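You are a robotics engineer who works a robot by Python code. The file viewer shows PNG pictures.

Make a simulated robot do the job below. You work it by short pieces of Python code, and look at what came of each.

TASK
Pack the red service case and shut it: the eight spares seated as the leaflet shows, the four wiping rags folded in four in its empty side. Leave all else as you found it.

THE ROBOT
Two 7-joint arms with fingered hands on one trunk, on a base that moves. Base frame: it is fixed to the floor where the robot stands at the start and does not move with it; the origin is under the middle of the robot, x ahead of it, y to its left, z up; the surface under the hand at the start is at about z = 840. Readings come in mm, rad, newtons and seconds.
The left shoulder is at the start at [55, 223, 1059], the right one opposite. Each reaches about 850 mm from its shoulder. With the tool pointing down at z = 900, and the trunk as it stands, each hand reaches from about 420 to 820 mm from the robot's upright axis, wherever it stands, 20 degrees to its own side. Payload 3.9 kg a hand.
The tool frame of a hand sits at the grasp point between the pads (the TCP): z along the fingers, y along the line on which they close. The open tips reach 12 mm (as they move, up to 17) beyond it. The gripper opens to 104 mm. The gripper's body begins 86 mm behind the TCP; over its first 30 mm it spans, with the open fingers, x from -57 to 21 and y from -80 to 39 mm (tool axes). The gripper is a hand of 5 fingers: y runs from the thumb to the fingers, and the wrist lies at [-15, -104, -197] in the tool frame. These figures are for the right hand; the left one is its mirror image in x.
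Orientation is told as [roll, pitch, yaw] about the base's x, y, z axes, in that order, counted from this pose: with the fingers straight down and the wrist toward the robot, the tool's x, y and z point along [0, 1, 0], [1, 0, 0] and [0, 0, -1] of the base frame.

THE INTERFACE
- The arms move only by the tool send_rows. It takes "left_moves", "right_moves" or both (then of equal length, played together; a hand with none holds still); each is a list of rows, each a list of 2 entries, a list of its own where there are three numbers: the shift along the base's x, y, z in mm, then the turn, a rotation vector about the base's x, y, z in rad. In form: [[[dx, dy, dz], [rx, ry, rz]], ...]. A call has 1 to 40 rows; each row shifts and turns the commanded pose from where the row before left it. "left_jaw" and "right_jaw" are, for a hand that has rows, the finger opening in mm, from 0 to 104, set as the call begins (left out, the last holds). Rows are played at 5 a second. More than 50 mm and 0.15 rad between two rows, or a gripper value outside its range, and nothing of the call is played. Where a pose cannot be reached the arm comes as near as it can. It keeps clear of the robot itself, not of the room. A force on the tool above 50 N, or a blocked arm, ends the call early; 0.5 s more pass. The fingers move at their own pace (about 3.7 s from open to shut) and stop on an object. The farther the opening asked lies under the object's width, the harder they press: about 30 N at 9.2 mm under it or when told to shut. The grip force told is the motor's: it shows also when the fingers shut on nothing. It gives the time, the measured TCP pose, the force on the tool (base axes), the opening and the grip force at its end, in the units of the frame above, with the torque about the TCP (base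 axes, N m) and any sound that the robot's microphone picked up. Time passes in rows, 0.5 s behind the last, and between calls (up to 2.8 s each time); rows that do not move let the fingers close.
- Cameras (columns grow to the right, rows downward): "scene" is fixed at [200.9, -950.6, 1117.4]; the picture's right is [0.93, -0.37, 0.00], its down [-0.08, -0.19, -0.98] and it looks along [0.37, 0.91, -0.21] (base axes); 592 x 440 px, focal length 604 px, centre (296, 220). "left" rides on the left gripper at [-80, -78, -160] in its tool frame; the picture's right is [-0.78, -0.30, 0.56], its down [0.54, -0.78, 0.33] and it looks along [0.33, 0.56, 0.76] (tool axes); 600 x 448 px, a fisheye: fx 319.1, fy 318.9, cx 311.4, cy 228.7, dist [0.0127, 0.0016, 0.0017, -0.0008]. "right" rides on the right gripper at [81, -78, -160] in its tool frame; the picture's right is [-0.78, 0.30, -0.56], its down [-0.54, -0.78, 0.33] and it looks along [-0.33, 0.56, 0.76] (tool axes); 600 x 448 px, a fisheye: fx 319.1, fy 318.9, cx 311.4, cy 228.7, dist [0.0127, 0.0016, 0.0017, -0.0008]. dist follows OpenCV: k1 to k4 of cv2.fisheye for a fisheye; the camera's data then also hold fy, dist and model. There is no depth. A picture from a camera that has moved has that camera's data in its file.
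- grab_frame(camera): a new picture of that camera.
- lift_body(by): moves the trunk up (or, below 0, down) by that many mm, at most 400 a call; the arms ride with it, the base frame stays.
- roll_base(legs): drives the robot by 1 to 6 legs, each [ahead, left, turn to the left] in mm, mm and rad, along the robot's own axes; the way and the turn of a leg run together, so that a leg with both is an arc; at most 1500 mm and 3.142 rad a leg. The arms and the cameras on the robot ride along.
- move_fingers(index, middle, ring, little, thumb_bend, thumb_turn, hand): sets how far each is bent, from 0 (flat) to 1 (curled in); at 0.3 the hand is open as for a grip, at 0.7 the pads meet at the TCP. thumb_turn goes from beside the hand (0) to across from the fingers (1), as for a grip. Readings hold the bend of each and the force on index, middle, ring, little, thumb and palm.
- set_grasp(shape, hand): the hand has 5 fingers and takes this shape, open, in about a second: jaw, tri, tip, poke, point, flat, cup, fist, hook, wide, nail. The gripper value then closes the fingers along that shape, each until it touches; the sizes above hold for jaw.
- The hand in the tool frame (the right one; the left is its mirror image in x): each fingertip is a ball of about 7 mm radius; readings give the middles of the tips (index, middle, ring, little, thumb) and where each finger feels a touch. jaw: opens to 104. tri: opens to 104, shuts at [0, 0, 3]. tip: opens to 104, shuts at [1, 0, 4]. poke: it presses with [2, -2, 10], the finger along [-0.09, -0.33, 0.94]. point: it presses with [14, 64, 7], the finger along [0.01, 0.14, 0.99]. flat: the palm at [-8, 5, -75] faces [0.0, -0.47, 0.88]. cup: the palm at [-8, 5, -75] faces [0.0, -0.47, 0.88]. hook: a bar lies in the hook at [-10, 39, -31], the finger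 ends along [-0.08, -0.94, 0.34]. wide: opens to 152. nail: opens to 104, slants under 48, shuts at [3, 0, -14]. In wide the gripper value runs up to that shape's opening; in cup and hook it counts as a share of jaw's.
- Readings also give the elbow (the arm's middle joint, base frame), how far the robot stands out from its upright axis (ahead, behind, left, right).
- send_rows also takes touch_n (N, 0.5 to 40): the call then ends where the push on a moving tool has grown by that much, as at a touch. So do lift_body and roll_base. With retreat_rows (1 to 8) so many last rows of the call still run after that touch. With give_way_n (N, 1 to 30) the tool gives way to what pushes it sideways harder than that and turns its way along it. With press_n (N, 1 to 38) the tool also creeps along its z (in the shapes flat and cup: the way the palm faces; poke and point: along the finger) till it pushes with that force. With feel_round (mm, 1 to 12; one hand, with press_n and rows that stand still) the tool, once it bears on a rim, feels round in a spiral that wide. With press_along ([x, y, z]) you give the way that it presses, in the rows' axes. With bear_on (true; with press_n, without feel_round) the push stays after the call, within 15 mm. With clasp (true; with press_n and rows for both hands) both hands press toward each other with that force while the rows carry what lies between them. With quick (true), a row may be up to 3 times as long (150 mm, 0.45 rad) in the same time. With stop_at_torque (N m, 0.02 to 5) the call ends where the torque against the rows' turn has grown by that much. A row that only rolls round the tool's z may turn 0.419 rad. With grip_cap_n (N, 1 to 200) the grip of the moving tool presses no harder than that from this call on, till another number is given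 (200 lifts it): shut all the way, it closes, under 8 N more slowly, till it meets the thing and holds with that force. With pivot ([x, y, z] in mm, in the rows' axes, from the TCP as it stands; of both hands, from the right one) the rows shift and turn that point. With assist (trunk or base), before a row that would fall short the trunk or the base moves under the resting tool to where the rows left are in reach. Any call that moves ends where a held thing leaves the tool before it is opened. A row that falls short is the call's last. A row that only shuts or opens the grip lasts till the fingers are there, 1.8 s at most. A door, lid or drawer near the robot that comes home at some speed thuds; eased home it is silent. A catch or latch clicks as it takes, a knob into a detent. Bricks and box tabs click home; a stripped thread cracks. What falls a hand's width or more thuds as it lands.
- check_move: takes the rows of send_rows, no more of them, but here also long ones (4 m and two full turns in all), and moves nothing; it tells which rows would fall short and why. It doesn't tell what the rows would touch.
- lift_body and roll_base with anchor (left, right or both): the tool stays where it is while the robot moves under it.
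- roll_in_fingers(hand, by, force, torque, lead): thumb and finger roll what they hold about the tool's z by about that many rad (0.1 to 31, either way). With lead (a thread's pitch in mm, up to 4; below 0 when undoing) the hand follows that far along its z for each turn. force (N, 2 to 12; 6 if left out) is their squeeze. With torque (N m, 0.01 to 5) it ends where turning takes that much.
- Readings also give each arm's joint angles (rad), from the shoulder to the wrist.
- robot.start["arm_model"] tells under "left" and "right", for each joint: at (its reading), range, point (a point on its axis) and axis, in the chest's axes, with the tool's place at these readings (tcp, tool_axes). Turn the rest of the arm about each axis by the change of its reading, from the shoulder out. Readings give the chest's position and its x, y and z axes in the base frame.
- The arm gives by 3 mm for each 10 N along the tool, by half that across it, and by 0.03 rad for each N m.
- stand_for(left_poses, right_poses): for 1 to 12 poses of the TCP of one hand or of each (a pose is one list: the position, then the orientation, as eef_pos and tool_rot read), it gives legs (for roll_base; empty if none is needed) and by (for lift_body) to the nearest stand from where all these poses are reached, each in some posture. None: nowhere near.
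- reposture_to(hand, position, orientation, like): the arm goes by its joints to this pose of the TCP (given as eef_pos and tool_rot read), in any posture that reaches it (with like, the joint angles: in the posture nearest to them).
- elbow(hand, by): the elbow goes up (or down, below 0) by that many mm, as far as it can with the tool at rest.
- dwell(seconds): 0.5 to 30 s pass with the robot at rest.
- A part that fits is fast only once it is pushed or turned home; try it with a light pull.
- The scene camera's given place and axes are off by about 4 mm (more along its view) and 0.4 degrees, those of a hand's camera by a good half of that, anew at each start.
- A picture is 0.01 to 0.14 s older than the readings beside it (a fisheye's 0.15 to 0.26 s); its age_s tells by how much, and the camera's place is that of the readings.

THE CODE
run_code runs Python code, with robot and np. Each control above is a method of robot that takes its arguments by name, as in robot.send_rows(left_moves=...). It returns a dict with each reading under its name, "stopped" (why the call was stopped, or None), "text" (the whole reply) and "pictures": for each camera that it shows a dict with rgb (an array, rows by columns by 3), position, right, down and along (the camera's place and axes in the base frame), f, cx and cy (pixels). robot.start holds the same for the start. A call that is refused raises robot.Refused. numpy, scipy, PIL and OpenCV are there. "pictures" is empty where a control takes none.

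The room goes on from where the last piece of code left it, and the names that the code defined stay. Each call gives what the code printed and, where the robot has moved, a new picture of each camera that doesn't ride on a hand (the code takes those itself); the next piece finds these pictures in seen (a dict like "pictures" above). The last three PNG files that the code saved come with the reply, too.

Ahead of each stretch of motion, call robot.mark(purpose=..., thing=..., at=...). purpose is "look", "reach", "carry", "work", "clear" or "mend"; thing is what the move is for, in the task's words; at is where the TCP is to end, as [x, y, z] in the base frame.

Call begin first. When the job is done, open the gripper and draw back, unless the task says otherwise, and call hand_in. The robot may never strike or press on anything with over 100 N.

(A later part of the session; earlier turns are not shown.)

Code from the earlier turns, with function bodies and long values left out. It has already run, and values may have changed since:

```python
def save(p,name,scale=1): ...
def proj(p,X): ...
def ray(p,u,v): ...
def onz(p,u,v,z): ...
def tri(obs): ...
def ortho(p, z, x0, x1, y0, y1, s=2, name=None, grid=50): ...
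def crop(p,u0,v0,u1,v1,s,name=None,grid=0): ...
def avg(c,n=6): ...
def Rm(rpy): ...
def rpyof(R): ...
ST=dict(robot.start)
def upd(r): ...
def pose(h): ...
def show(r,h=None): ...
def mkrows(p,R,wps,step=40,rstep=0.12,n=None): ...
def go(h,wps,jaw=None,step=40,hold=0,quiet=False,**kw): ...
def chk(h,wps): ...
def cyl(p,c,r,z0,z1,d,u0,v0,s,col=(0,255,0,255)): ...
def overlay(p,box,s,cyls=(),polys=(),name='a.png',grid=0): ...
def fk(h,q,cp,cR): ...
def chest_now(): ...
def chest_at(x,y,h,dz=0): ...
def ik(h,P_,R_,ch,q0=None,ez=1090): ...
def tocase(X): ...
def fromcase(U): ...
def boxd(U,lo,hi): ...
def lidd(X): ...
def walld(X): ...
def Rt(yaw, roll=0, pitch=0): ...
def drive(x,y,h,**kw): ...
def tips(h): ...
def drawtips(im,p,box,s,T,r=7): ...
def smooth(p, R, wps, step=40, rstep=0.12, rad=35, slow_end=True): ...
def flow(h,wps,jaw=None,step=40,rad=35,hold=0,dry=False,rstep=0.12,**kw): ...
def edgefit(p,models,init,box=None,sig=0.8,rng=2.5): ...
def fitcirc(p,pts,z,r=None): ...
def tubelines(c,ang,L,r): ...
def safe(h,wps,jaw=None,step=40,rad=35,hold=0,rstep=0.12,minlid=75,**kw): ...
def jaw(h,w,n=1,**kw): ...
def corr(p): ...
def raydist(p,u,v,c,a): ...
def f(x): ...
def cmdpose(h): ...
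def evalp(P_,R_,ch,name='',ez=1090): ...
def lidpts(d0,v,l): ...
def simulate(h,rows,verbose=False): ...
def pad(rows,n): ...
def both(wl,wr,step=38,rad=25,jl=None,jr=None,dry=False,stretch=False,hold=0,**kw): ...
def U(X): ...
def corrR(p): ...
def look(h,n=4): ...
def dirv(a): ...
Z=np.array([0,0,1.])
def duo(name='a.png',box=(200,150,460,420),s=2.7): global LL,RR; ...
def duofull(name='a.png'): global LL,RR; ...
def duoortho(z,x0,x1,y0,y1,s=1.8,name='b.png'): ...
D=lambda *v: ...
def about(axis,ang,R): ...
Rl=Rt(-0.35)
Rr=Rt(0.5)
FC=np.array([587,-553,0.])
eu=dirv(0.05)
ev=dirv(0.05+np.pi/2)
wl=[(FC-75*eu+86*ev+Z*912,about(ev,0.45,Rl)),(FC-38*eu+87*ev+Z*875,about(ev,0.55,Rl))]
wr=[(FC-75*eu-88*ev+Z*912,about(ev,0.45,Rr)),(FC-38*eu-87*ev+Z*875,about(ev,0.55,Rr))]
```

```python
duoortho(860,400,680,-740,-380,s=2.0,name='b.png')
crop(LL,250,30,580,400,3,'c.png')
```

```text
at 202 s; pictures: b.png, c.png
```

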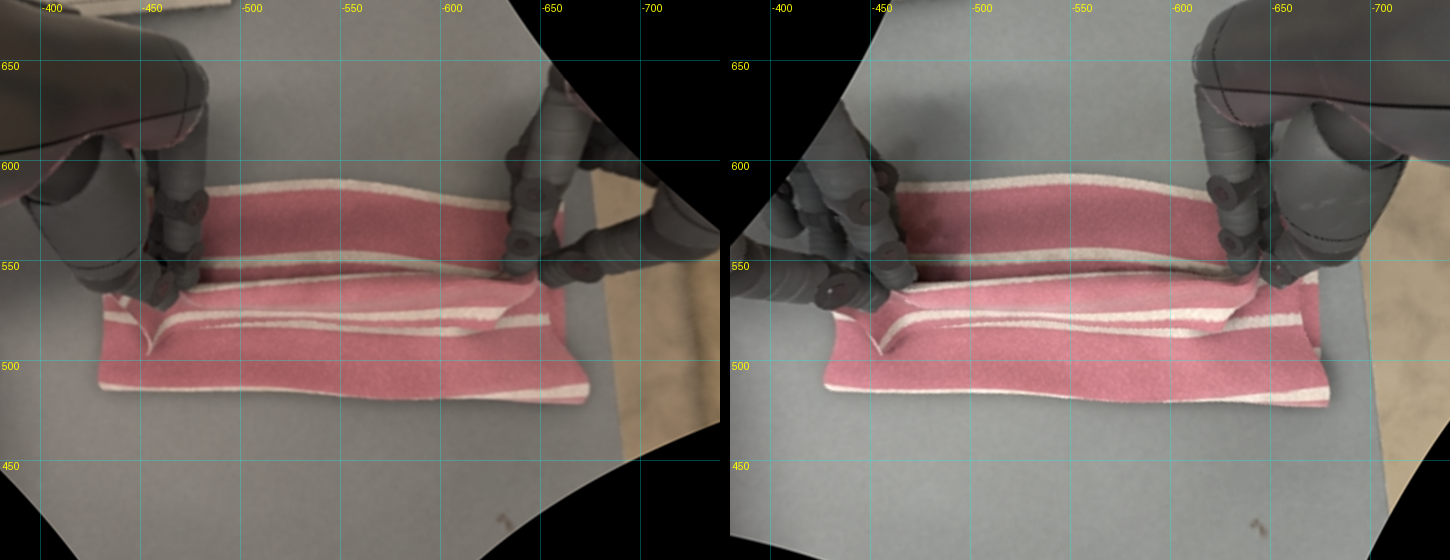

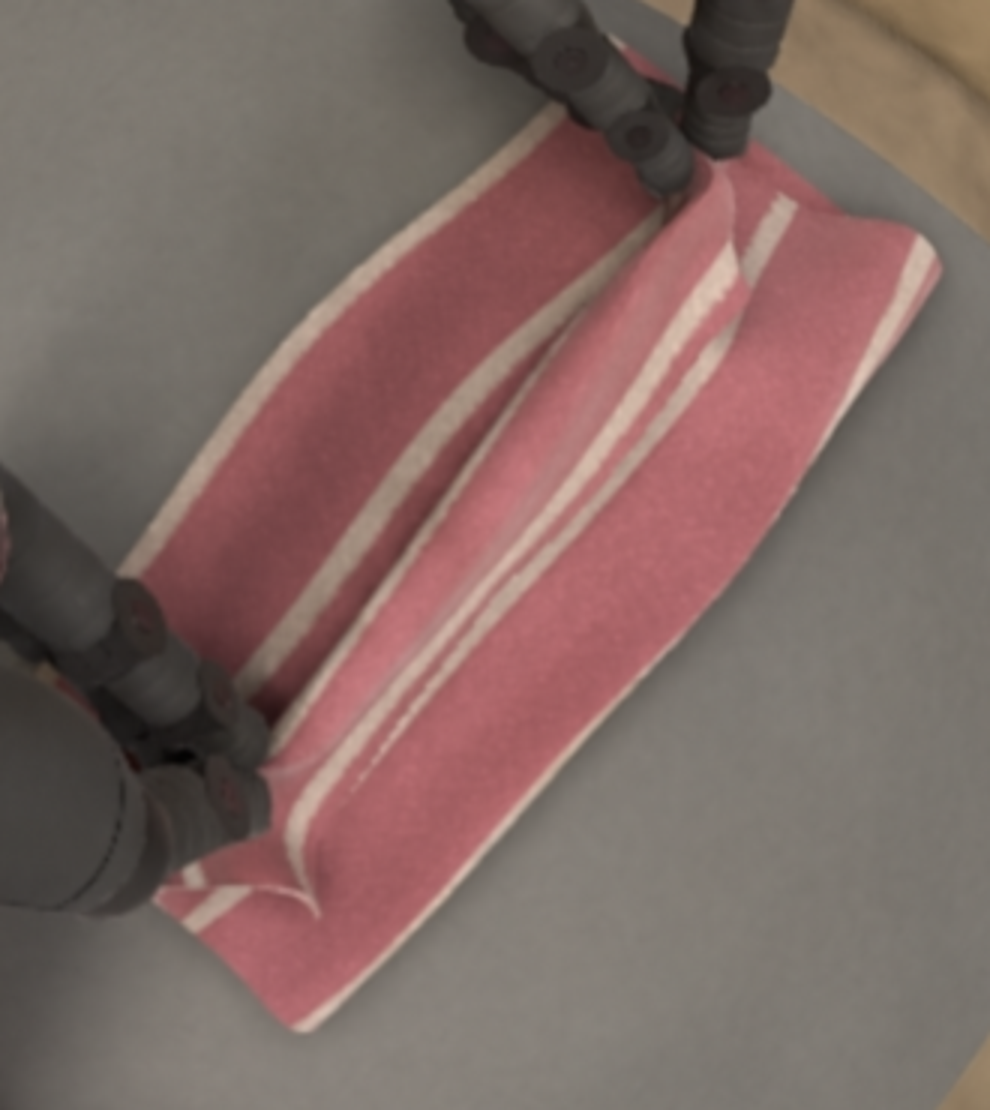

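```python
pl,Rl=pose('left'); pr,Rr=pose('right')
robot.mark(purpose='clear',thing='pink rag',at=list(map(float,pl+[20,0,75])))
rows=[D(3,0,0),D(3,0,0),D(3,0,0),D(3,0,0),D(3,0,2),D(3,0,6),D(2,0,14),D(0,0,22),D(0,0,22),D(0,0,10)]
r=robot.send_rows(left_moves=rows,right_moves=rows,left_jaw=42,right_jaw=42); upd(r); print(r['stopped'])
duofull('a.png'); duoortho(850,400,680,-740,-380,s=2.0,name='b.png')
```

```text
None
at 204 s; pictures: scene, a.png, b.png
```

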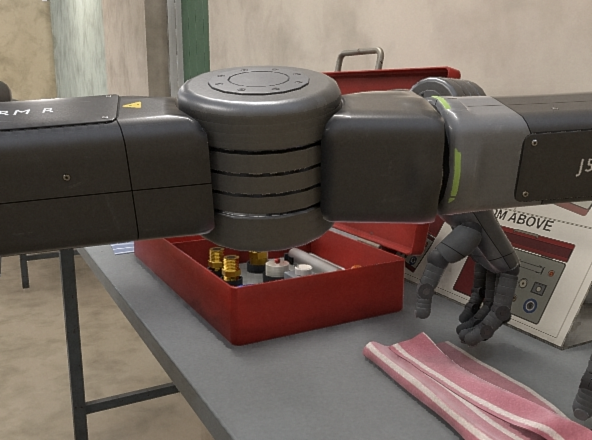

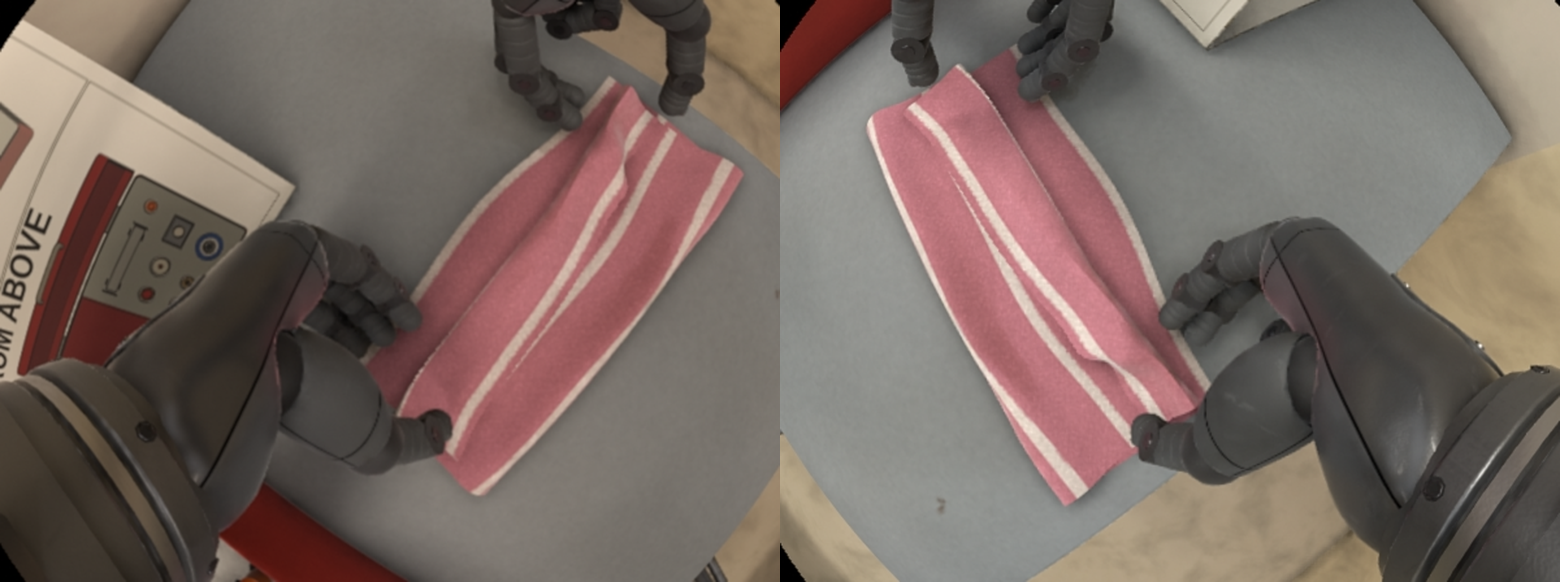

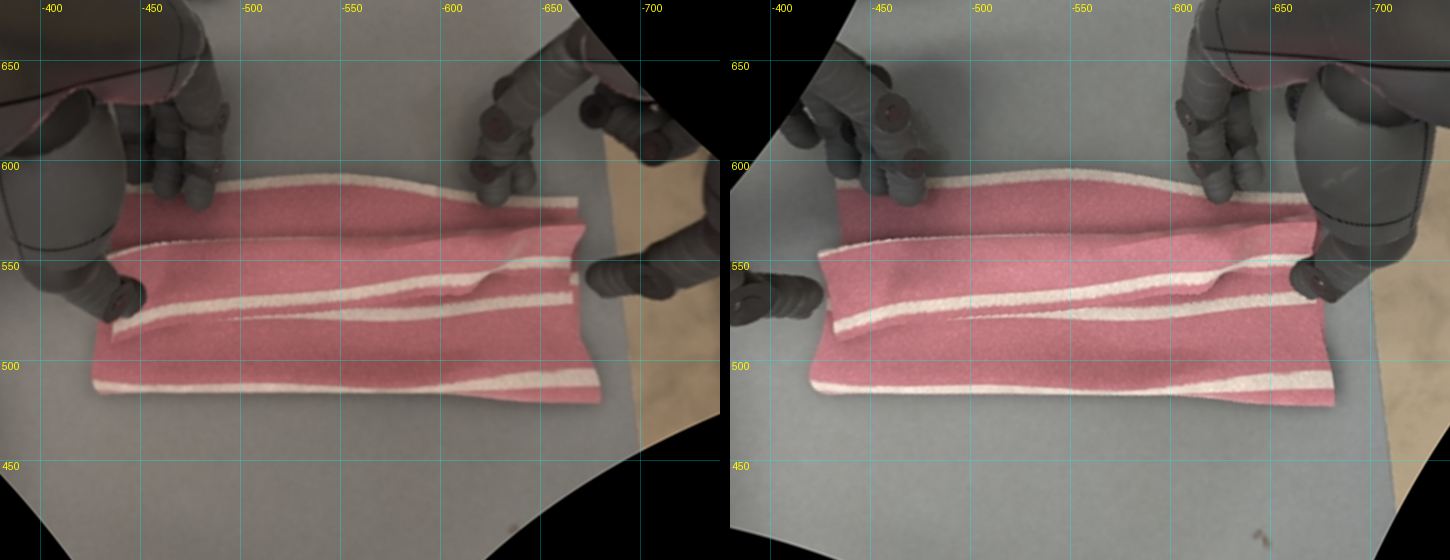

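```python
crop(LL,280,40,590,400,3,'a.png',grid=20)
crop(RR,50,20,350,400,3,'b.png',grid=20)
sc=avg('scene',4); crop(sc,350,310,592,440,5,'c.png',grid=20)
```

```text
at 204 s; pictures: a.png, b.png, c.png
```

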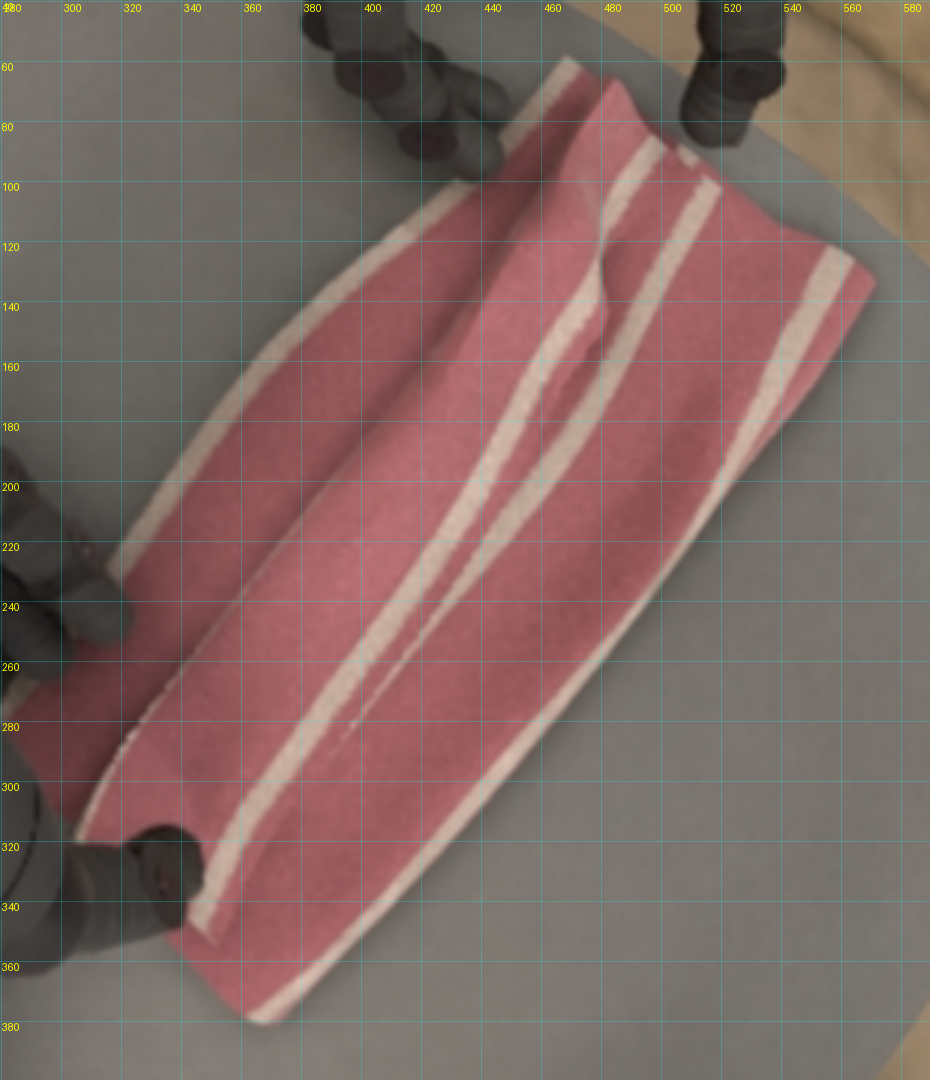

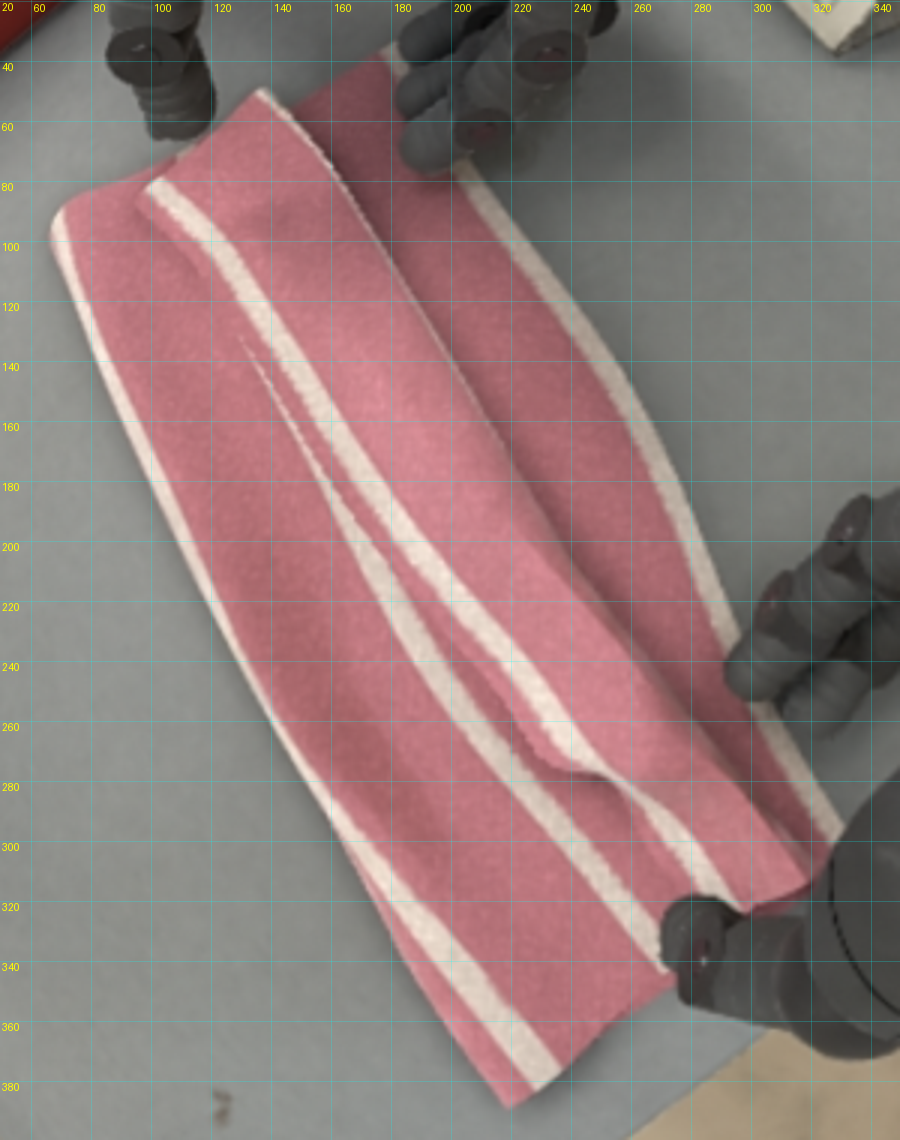

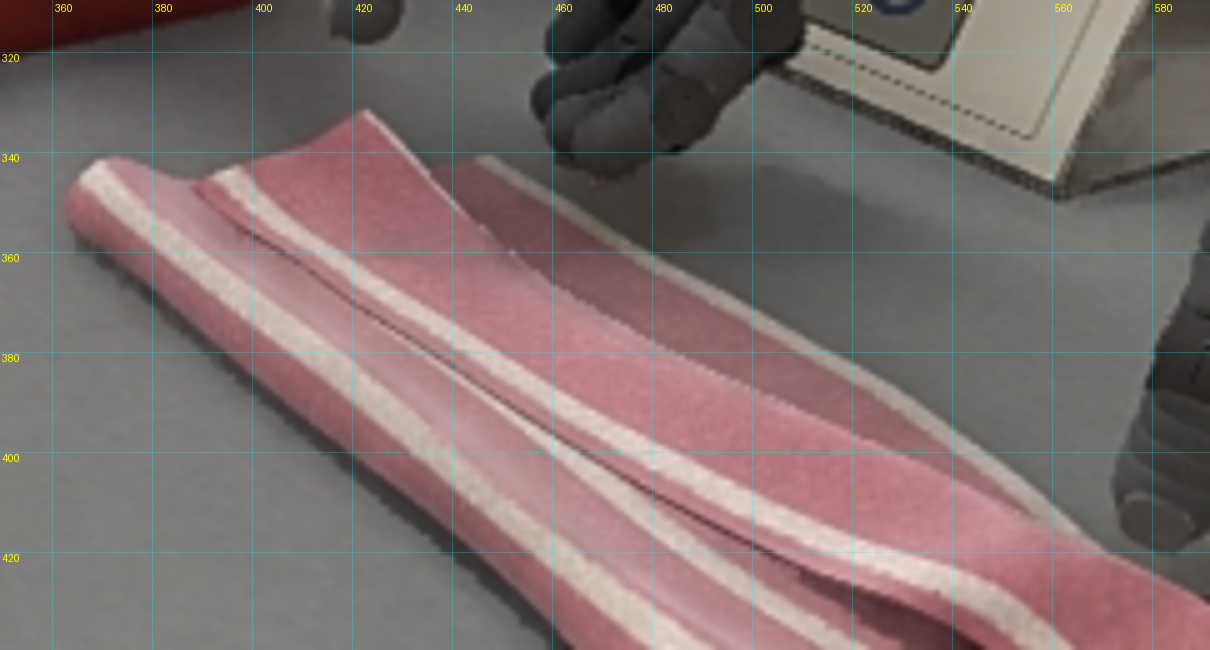

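```python
pts={'hemL corner':[(LL,351,353),(RR,95,87),(sc,388,347)],
'hemL stripe':[(LL,346,347),(RR,100,81),(sc,395,344)],
'hemfold L':[(LL,305,320),(RR,137,50),(sc,423,332)],
'crease L stripe':[(LL,364,378),(RR,68,91),(sc,368,344)],
'far L':[(RR,180,34),(sc,446,341)],
'crease R stripe':[(LL,560,124),(RR,231,380)],
'crease R corner':[(LL,571,133),(RR,219,388)],
'upper stripe R':[(LL,517,100),(RR,272,343)],
'hem R stripe':[(LL,499,87),(RR,292,325)],
'hemfold R':[(LL,485,66),(RR,320,313)],
'hem bump':[(LL,482,143),(RR,234,276)]}
for k,v in pts.items(): print(k,tri(v))
print(tips('left'),tips('right'),pose('left')[0],pose('right')[0])
```

```text
hemL corner (array([ 511.3, -438.2,  854.7]), [[0.0, -0.4], [0.1, -0.0], [-0.3, -0.1]])
hemL stripe (array([ 517.9, -440.2,  858.4]), [[-0.5, -0.2], [0.8, 0.9], [-0.7, -0.7]])
hemfold L (array([ 553.3, -438.4,  865.2]), [[-1.2, -1.4], [-0.7, 1.0], [-0.6, -0.4]])
crease L stripe (array([ 491.5, -430.4,  859. ]), [[-0.1, 1.0], [1.8, 1.1], [-0.5, -1.0]])
far L (array([ 590.6, -429.4,  845.2]), [[0.6, 0.3], [-0.4, -0.3]])
crease R stripe (array([ 488.9, -682. ,  845.2]), [[1.1, 0.7], [1.1, -1.0]])
crease R corner (array([ 477.5, -682.2,  846.9]), [[0.7, 0.4], [0.7, -0.6]])
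upper stripe R (array([ 528.8, -677.4,  834. ]), [[0.9, 0.6], [0.9, -0.7]])
hem R stripe (array([ 548.5, -672.8,  837.9]), [[-0.0, -0.0], [-0.0, 0.0]])
hemfold R (array([ 568.9, -673.6,  848.4]), [[-1.4, -1.1], [-1.7, 1.1]])
hem bump (array([ 533.6, -619.1,  841.7]), [[0.2, 0.1], [0.2, -0.1]])
[[ 580.55920159 -481.91278226  865.77641285]
 [ 585.59471446 -465.4688533   862.02797176]
 [ 593.66870844 -450.61125296  862.20778653]
 [ 604.83138657 -437.23087112  868.39325328]
 [ 536.93659769 -456.09747998  892.38822596]] [[ 583.36722816 -624.20589865  861.83894004]
 [ 590.5907566  -639.41279782  857.85386104]
 [ 603.11094695 -667.83640034  921.92907976]
 [ 608.97653157 -678.1666256   925.28934215]
 [ 545.0676288  -658.34854681  886.78588906]] [ 561.91 -466.37  881.71] [ 568.11 -644.63  876.45]
at 204 s; pictures: none, as the robot has not moved
```

```python
print(r['text'])
print(ST.keys())
```

```text
time: 204.1
left_eef_pos: [562.2, -466.4, 881.8]
left_tool_rot: [-0.232, 0.503, -0.412]
left_ft_force: [0.2, -0.3, -0.6]
left_ft_torque: [0.02, 0.02, -0.01]
left_gripper_width: 43.0
left_gripper_force: 0.1
left_shape: jaw
left_bend: [0.54, 0.54, 0.54, 0.54, 0.52, 1.0]
left_finger forces: [0.0, 0.1, 0.0, 0.0, 0.0, 0.0]
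left_fingertips: [[-6.0, 28.1, 4.2], [11.6, 28.2, 4.4], [27.8, 29.4, -0.3], [42.3, 30.7, -11.7], [0.3, -28.8, 3.7]]
left_joint angles: [1.721, 0.272, -1.422, 1.138, 1.534, -1.459, 0.869]
left_elbow: [442.0, -144.0, 1062.0]
right_eef_pos: [567.8, -644.2, 876.3]
right_tool_rot: [0.257, 0.494, 0.565]
right_ft_force: [0.1, 0.2, -0.1]
right_ft_torque: [-0.03, 0.02, -0.01]
right_gripper_width: 42.5
right_gripper_force: 0.2
right_shape: tri
right_bend: [0.53, 0.54, 0.95, 0.96, 0.53, 1.0]
right_finger forces: [0.0, 0.0, 0.0, 0.1, 0.0, 0.1]
right_fingertips: [[8.4, 27.9, 3.8], [-8.9, 28.0, 3.9], [-24.9, -6.5, -56.3], [-35.7, -8.6, -61.9], [-0.2, -28.5, 3.7]]
right_joint angles: [1.777, -0.04, -1.307, 0.007, 1.571, -1.653, -0.654]
right_elbow: [307.0, -607.0, 1082.0]
right hand out of reach, approached as far as the arm can: row 6 (row 6: joint 4 at its end (1 is at the shoulder); short by 8.0 mm and 0.0 rad)
left joints allow a turn about the tool's z of: [1.396, -1.047]
right joints allow a turn about the tool's z of: [0.0, 0.0]
trunk travel left (down, up): [-183.0, 208.0]
robot x, y, heading: [-1.8, -314.6, -0.293]
stands out: [740.0, 420.0, 360.0, 280.0]
chest position: [16.3, -320.0, 1065.7]
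chest axes: [[0.9453, -0.2856, -0.1577], [0.2892, 0.9573, 0.0], [0.1509, -0.0456, 0.9875]]
dict_keys(['stopped', 'text', 'time', 'left_eef_pos', 'left_tool_rot', 'left_ft_force', 'left_ft_torque', 'left_gripper_width', 'left_gripper_force', 'left_shape', 'left_bend', 'left_finger forces', 'left_fingertips', 'left_joint angles', 'left_elbow', 'right_eef_pos', 'right_tool_rot', 'right_ft_force', 'right_ft_torque', 'right_gripper_width', 'right_gripper_force', 'right_shape', 'right_bend', 'right_finger forces', 'right_fingertips', 'right_joint angles', 'right_elbow', 'trunk travel left (down, up)', 'robot x, y, heading', 'stands out', 'chest position', 'chest axes', 'pictures', 'arm_model', "left joints allow a turn about the tool's z of", 'left_mean force', 'right_mean force', 'left_touch', 'left hand out of reach, approached as far as the arm can', 'stopped in row 7 (left hand)', 'stopped in row 8 (left hand)', 'stopped in row 6 (left hand)', "right joints allow a turn about the tool's z of", 'stopped in row 5 (left hand)', 'right hand out of reach, approached as far as the arm can'])
at 204 s; pictures: none, as the robot has not moved
```

```python
pl,Rl=pose('left'); pr,Rr=pose('right')
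ev=dirv(0.05+np.pi/2); eu=dirv(0.05)
Rl2=about(ev,-0.27,Rl); Rr2=about(ev,-0.27,Rr)
tl=np.array(ST['left_fingertips']); tr=np.array(ST['right_fingertips'])
def at_tip(R,t,x,y,zb,idx=(0,1)):
    w=(R@t[list(idx)].T).T
    c=w.mean(0); zlow=(R@t[:3].T)[2].min() if len(idx)>1 else w[0,2]
    return np.array([x-c[0],y-c[1],zb+7-zlow])
for R,t in((Rl2,tl),(Rr2,tr)): print(np.round((R@t.T).T,1))
wl=[(at_tip(Rl2,tl,572,-474,880),about(ev,-0.15,Rl)),(at_tip(Rl2,tl,530,-474,880),Rl2),(at_tip(Rl2,tl,526,-474,853),Rl2)]
wr=[(at_tip(Rr2,tr,578,-636,880),about(ev,-0.15,Rr)),(at_tip(Rr2,tr,550,-636,880),Rr2),(at_tip(Rr2,tr,546,-636,852),Rr2)]
print(wl[-1][0],wr[-1][0])
both(wl,wr,step=20,rad=12,dry=True)
```

```text
[[ 22.2 -15.4 -10.6]
 [ 28.1   1.1 -12.6]
 [ 35.8  16.  -10.1]
 [ 44.9  29.2  -1. ]
 [-26.9  10.2   3.8]]
[[ 18.6  20.6  -9.7]
 [ 26.6   5.4 -11.9]
 [ 21.7 -23.9  52.8]
 [ 26.4 -34.3  57.5]
 [-24.9 -13.8   3.6]]
[ 500.8407811  -466.87896178  872.64739006] [ 523.41292484 -649.00671098  870.86403625]
5 rows ok
sim gaps: arm-lid 87 cam-lid 207 hand-lid 90 wall 289; end elbow [ 446. -113. 1067.] [ 1.75  0.36 -1.51  1.64  1.26 -1.42  1.27]
sim gaps: arm-lid 347 cam-lid 287 hand-lid 279 wall 302; end elbow [ 304. -634. 1078.] [ 1.75  0.04 -0.98  0.05  1.34 -1.66 -0.75]
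at 204 s; pictures: scene
```

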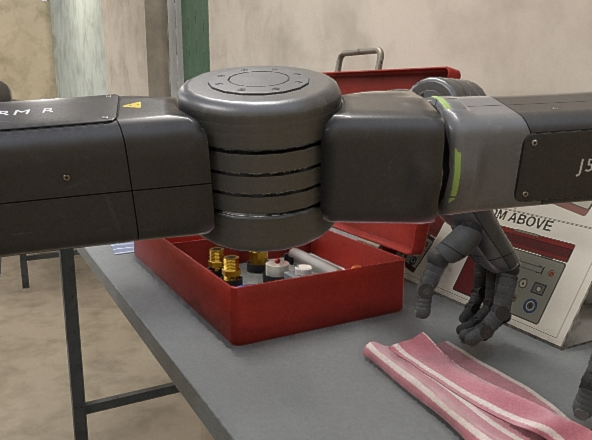

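```python
robot.mark(purpose='mend',thing='pink rag (turned-back hem)',at=list(map(float,wl[-1][0])))
both(wl,wr,step=16,rad=12)
print(tips('left')[[0,1,2,4]],tips('right')[[0,1,4]])
duofull('a.png')
```

```text
t 206.7 stopped: None
left pos [ 501.4 -467.4  873. ] rot [-0.11   0.258 -0.363] F [0.3, -0.3, -0.2] w 43.0 gf 0.1 ff [0.1, 0.0, 0.1, 0.1, 0.1, 0.1]
   q [1.759, 0.37, -1.527, 1.642, 1.272, -1.4, 1.274] elb [443.0, -111.0, 1073.0]
right pos [ 520.8 -648.6  870.7] rot [0.126 0.255 0.518] F [0.0, 0.2, -0.2] w 42.5 gf 0.0 ff [0.1, 0.0, 0.0, 0.0, 0.0, 0.0]
   q [1.56, 0.586, -1.187, 1.26, 1.517, -1.433, -0.127] elb [206.0, -784.0, 1022.0]
  >> left joints allow a turn about the tool's z of: [2.269, -1.745]
  >> right joints allow a turn about the tool's z of: [2.443, -0.873]
[[ 523.67949532 -482.73511686  862.43078626]
 [ 529.46547042 -466.24325183  860.34490996]
 [ 537.14097059 -451.38221659  862.83616039]
 [ 474.4444356  -457.27694093  876.76048172]] [[ 539.29847206 -627.91617212  861.03584998]
 [ 547.37620752 -643.05254373  858.81089058]
 [ 495.89764338 -662.48528051  874.31270258]]
at 207 s; pictures: scene, a.png
```

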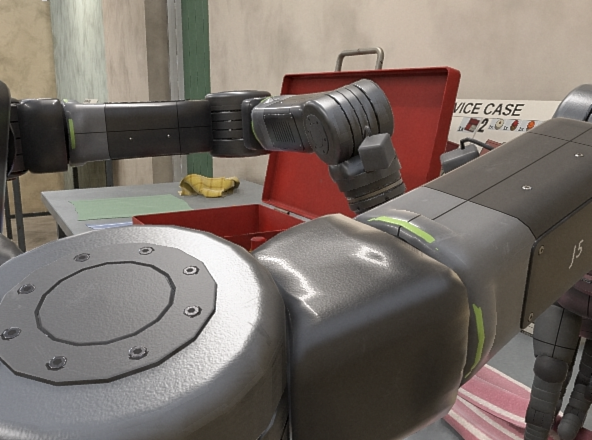

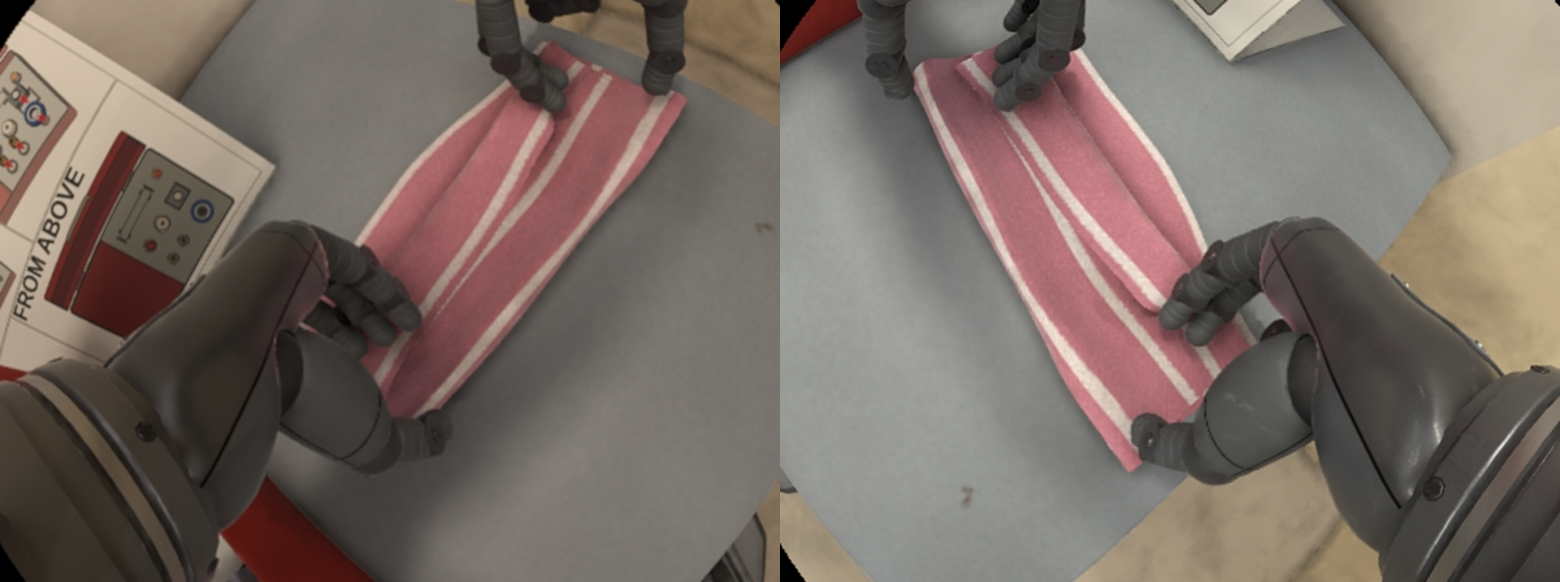

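```python
robot.mark(purpose='work',thing='pink rag (brush the hem forward)',at=list(map(float,pose('left')[0]+[30,0,-3])))
rows=[D(2,0,-3),D(9,0.4,0),D(10,0.5,0),D(9,0.4,0)]
r=robot.send_rows(left_moves=rows,right_moves=rows); upd(r); show(r,'left'); show(r,'right')
duofull('a.png'); duoortho(850,400,680,-740,-380,s=2.0,name='b.png')
```

```text
t 208.0 stopped: None
left pos [ 531.6 -465.5  869.9] rot [-0.112  0.258 -0.365] F [0.0, -0.5, -0.2] w 43.0 gf 0.0 ff [0.0, 0.1, 0.0, 0.0, 0.1, 0.1]
   q [1.77, 0.367, -1.545, 1.541, 1.297, -1.36, 1.182] elb [443.0, -113.0, 1073.0]
  >> left joints allow a turn about the tool's z of: [2.094, -1.571]
  >> right joints allow a turn about the tool's z of: [2.269, -0.698]
t 208.0 stopped: None
right pos [ 549.9 -647.4  868.1] rot [0.126 0.255 0.518] F [-0.2, 0.0, -0.1] w 42.5 gf 0.1 ff [0.0, 0.1, 0.0, 0.0, 0.0, 0.1]
   q [1.587, 0.492, -1.189, 1.093, 1.506, -1.433, -0.201] elb [229.0, -762.0, 1024.0]
  >> left joints allow a turn about the tool's z of: [2.094, -1.571]
  >> right joints allow a turn about the tool's z of: [2.269, -0.698]
at 208 s; pictures: scene, a.png, b.png
```

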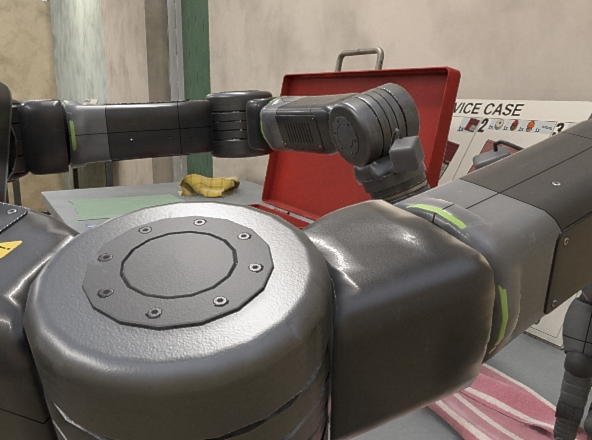

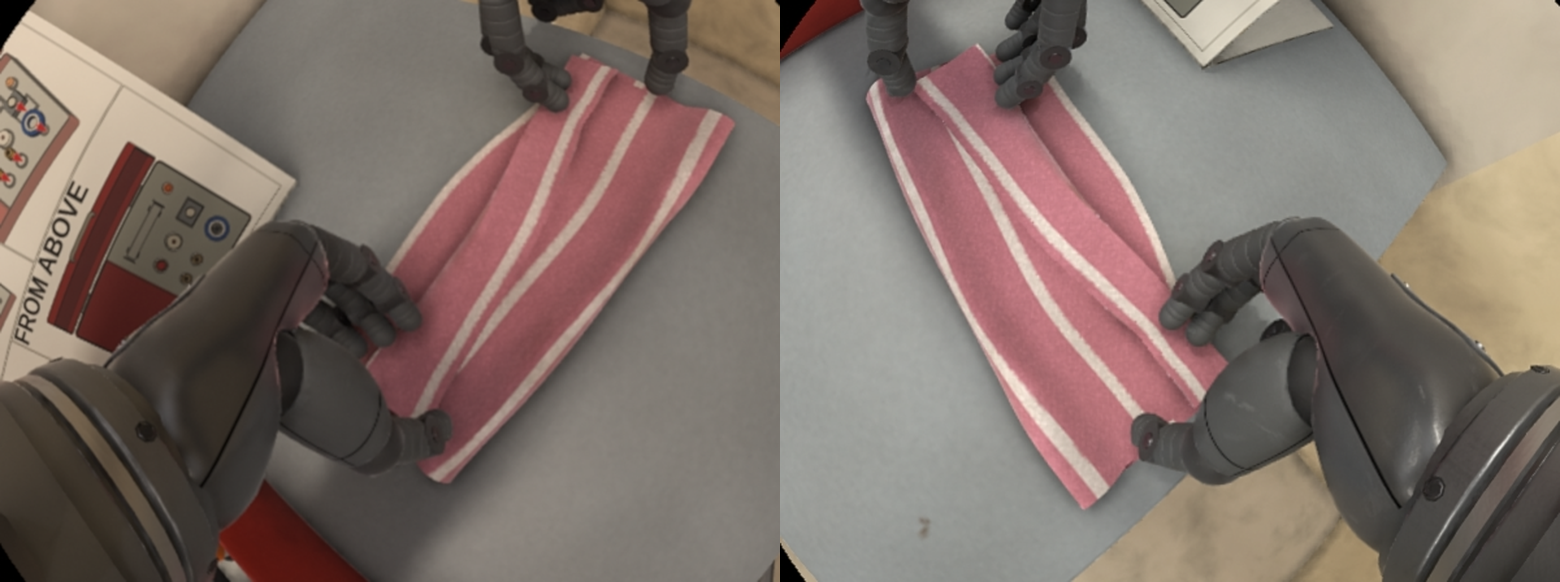

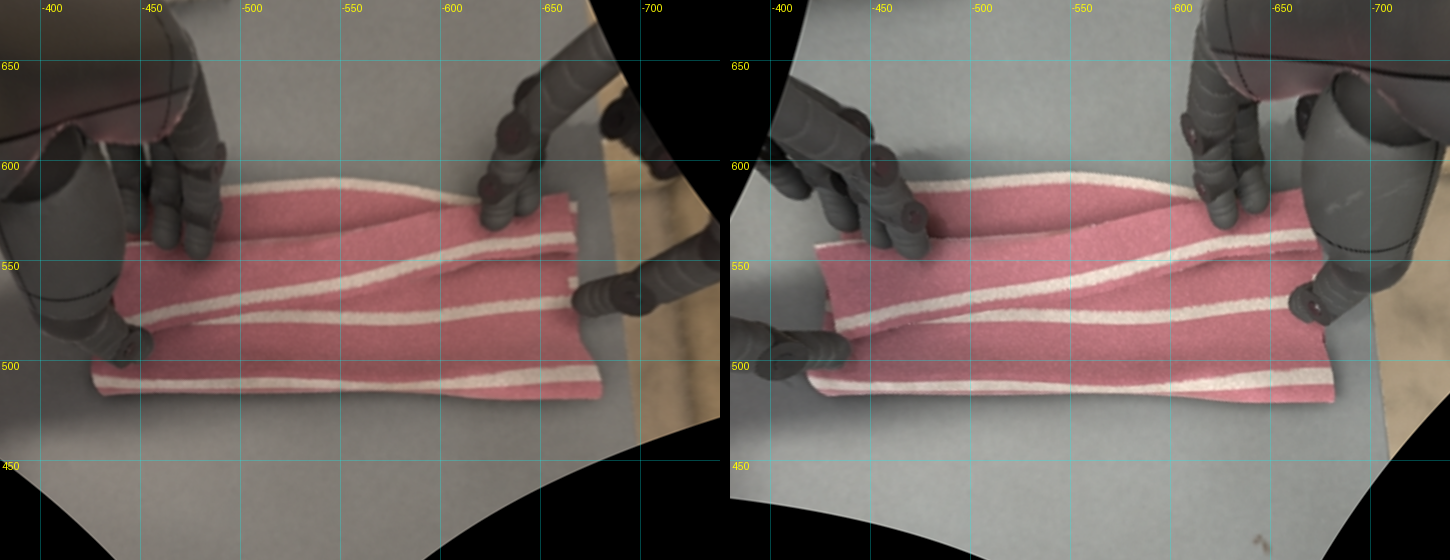

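```python
pl,Rl=pose('left'); pr,Rr=pose('right')
Rl3=about(eu,-0.06,about(ev,-0.52,Rl)); Rr3=about(eu,0.06,about(ev,-0.52,Rr))
print(rpyof(Rl3),rpyof(Rr3))
th=np.array([0,-32.5,3.6])
def at_th(R,x,y,zb): return np.array([x,y,zb+7])-R@th
wl=[(at_th(about(ev,-0.26,Rl),505,-462,868),about(ev,-0.26,Rl)),(at_th(Rl3,505,-468,860),Rl3),(at_th(Rl3,505,-468,845),Rl3)]
wr=[(at_th(about(ev,-0.26,Rr),528,-658,868),about(ev,-0.26,Rr)),(at_th(Rr3,528,-652,860),Rr3),(at_th(Rr3,528,-652,845),Rr3)]
cl=wl[-1][0]+Rl3@[-80,-78,-160]; cr=wr[-1][0]+Rr3@[81,-78,-160]
print(cl,cr,np.linalg.norm(cl-cr), 'now',np.linalg.norm(pl+Rl@[-80,-78,-160]-pr-Rr@[81,-78,-160]))
both(wl,wr,step=16,rad=10,dry=True)
```

```text
[ 0.03987747 -0.2421122  -0.34577069] [-0.0506282  -0.23694253  0.49986575]
[ 397.98524297 -521.34631168  996.69700345] [ 413.62446892 -612.85627079  996.16038414] 92.83827855665962 now 100.24090653902594
6 rows ok
sim gaps: arm-lid 114 cam-lid 245 hand-lid 101 wall 319; end elbow [ 445. -125. 1072.] [ 1.78  0.33 -1.72  1.84  0.69 -1.43  1.59]
sim gaps: arm-lid 369 cam-lid 311 hand-lid 275 wall 320; end elbow [ 149. -817.  974.] [ 1.34  0.77 -1.08  1.59  1.32 -0.9  -0.09]
at 208 s; pictures: scene
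```

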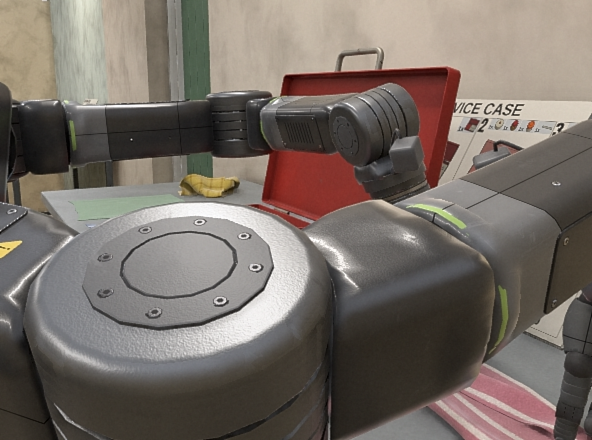

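```python
robot.mark(purpose='mend',thing='pink rag (plough the hem over with the thumbs)',at=list(map(float,wl[-1][0]+[25,0,0])))
wl2=wl+[(wl[-1][0]+[22,1,0],Rl3)]; wr2=wr+[(wr[-1][0]+[26,1,0],Rr3)]
both(wl2,wr2,step=12,rad=4,jl=50,jr=50)
print(tips('left')[[0,1,2,4]],tips('right')[[0,1,4]])
duofull('a.png')
```

```text
t 210.2 stopped: None
left pos [ 556.5 -477.1  863.5] rot [ 0.042 -0.241 -0.346] F [-0.3, -0.4, 0.6] w 49.0 gf 0.0 ff [0.0, 0.0, 0.1, 0.0, 0.0, 0.0]
   q [1.782, 0.344, -1.728, 1.782, 0.691, -1.363, 1.539] elb [443.0, -120.0, 1076.0]
right pos [ 580.3 -636.   862.5] rot [-0.054 -0.237  0.499] F [0.1, -0.1, -0.6] w 49.0 gf 0.1 ff [0.1, 0.0, 0.1, 0.0, 0.0, 0.0]
   q [1.372, 0.7, -1.107, 1.475, 1.328, -0.883, -0.136] elb [167.0, -805.0, 979.0]
  >> left joints allow a turn about the tool's z of: [3.665, -2.094]
  >> right joints allow a turn about the tool's z of: [3.142, -1.396]
[[ 584.97883298 -493.42751753  866.457743  ]
 [ 590.05871682 -477.5670709   868.06118079]
 [ 596.08144012 -460.87470414  872.23151606]
 [ 526.47274219 -466.15013895  852.76387727]] [[ 605.45010945 -614.12972395  865.73929319]
 [ 612.42188894 -629.08177938  866.61126187]
 [ 553.48965346 -651.09430915  852.72313192]]
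at 210 s; pictures: scene, a.png
```

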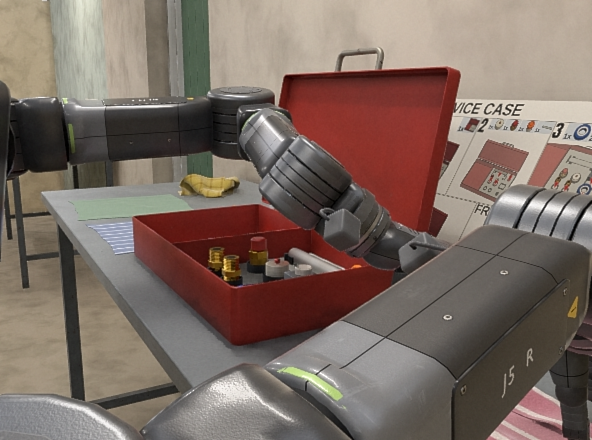

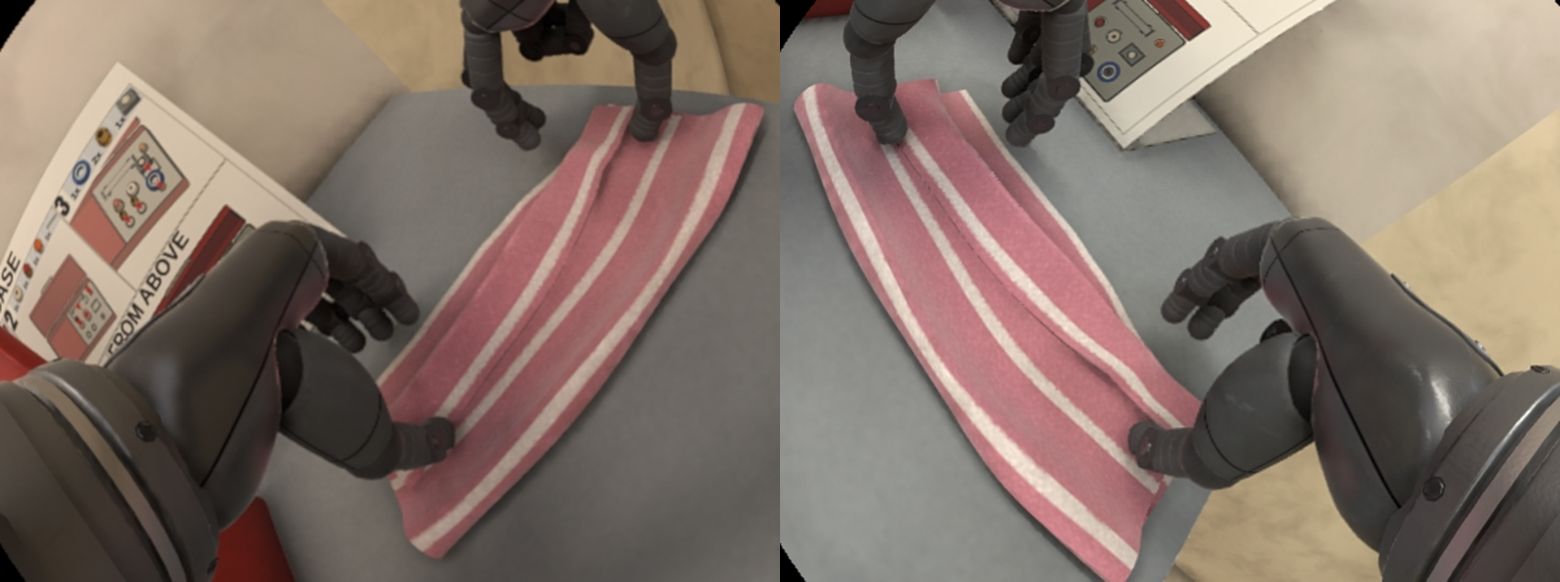

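```python
rows=[D(8,0.4,-0.5),D(9,0.5,0),D(8,0.4,0)]
r=robot.send_rows(left_moves=rows,right_moves=rows); upd(r); show(r,'left'); show(r,'right')
duofull('a.png'); duoortho(850,400,680,-740,-380,s=2.0,name='b.png')
```

```text
t 211.2 stopped: None
left pos [ 581.3 -476.   862.6] rot [ 0.042 -0.241 -0.346] F [-0.3, -0.8, 0.8] w 49.0 gf 0.1 ff [0.0, 0.0, 0.0, 0.0, 0.1, 0.0]
   q [1.772, 0.353, -1.721, 1.707, 0.696, -1.304, 1.482] elb [443.0, -117.0, 1073.0]
  >> left joints allow a turn about the tool's z of: [2.618, -2.269]
  >> right joints allow a turn about the tool's z of: [2.793, -1.047]
t 211.2 stopped: None
right pos [ 605.8 -634.4  862.4] rot [-0.054 -0.237  0.499] F [0.0, -0.1, -0.4] w 49.0 gf 0.1 ff [0.1, 0.1, 0.0, 0.1, 0.0, 0.1]
   q [1.395, 0.623, -1.103, 1.353, 1.346, -0.885, -0.199] elb [188.0, -789.0, 980.0]
  >> left joints allow a turn about the tool's z of: [2.618, -2.269]
  >> right joints allow a turn about the tool's z of: [2.793, -1.047]
at 211 s; pictures: scene, a.png, b.png
```

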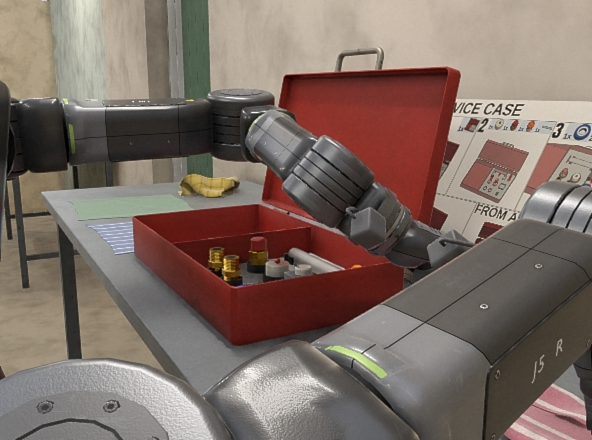

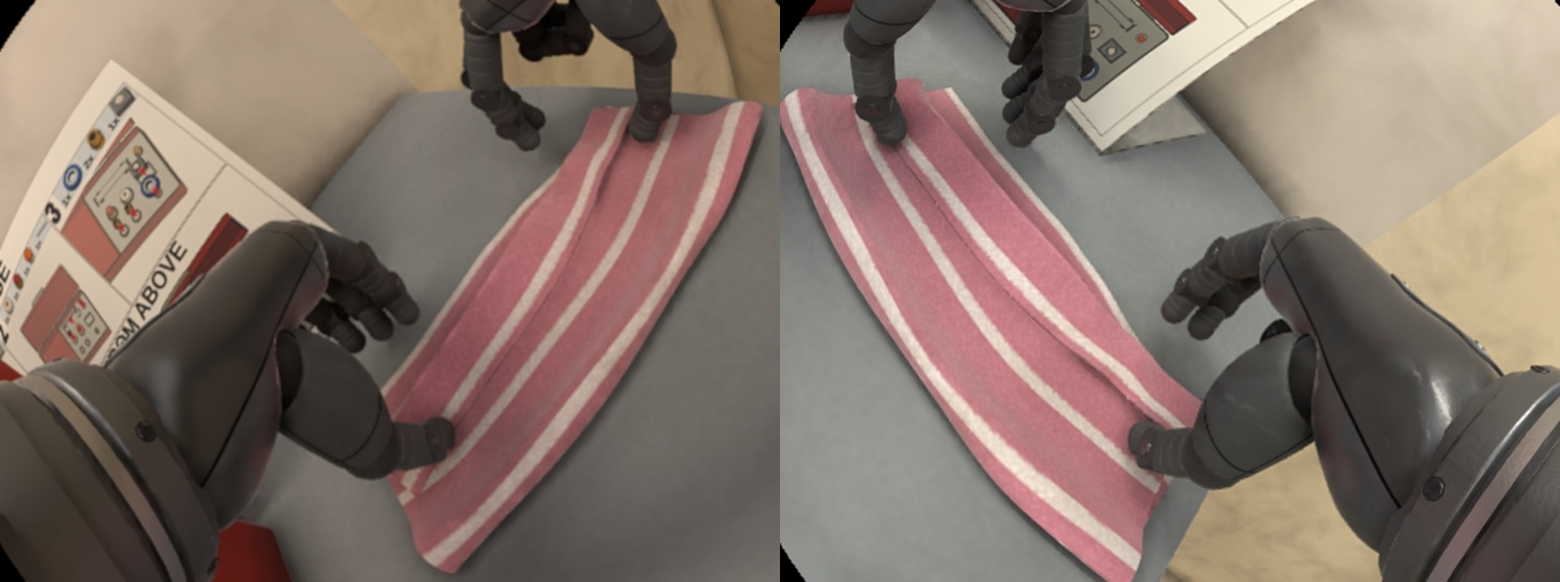

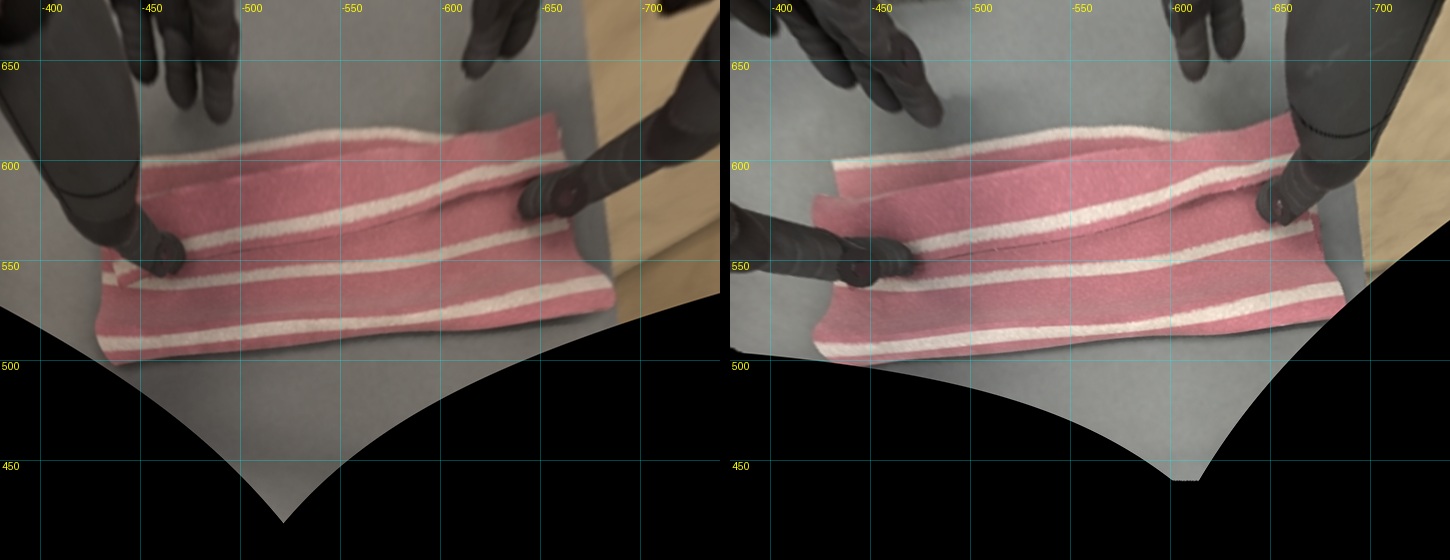

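```python
pl,Rl=pose('left'); pr,Rr=pose('right')
Rl4=Rt(-0.33); Rr4=Rt(0.52)
PL=np.array([511,-465,862.]); PR=np.array([528,-650,862.])
robot.mark(purpose='mend',thing='pink rag (pinch the crease to shake out the hem)',at=list(map(float,PL)))
wl=[(pl+[-4,0,36],Rl),(PL+[0,0,40],Rl4)]
wr=[(pr+[-4,0,36],Rr),(PR+[0,0,40],Rr4)]
both(wl,wr,step=24,rad=15,jl=30)
r=robot.set_grasp(shape='jaw',hand='right'); upd(r)
duofull('a.png'); duoortho(850,400,680,-740,-380,s=2.0,name='b.png')
```

```text
t 212.8 stopped: None
left pos [ 510.5 -465.5  902.3] rot [-0.002 -0.002 -0.333] F [0.1, -0.4, 0.0] w 31.8 gf 0.0 ff [0.1, 0.0, 0.0, 0.0, 0.0, 0.1]
   q [1.861, 0.363, -1.599, 1.796, 1.054, -1.454, 1.435] elb [441.0, -113.0, 1101.0]
right pos [ 527.6 -649.4  902. ] rot [-0.004 -0.005  0.522] F [0.0, 0.1, -0.2] w 49.0 gf 0.0 ff [0.0, 0.1, 0.0, 0.0, 0.0, 0.1]
   q [1.525, 0.735, -1.133, 1.508, 1.457, -1.211, -0.105] elb [168.0, -814.0, 1018.0]
  >> left joints allow a turn about the tool's z of: [2.793, -2.269]
  >> right joints allow a turn about the tool's z of: [2.967, -1.396]
at 215 s; pictures: scene, a.png, b.png
```

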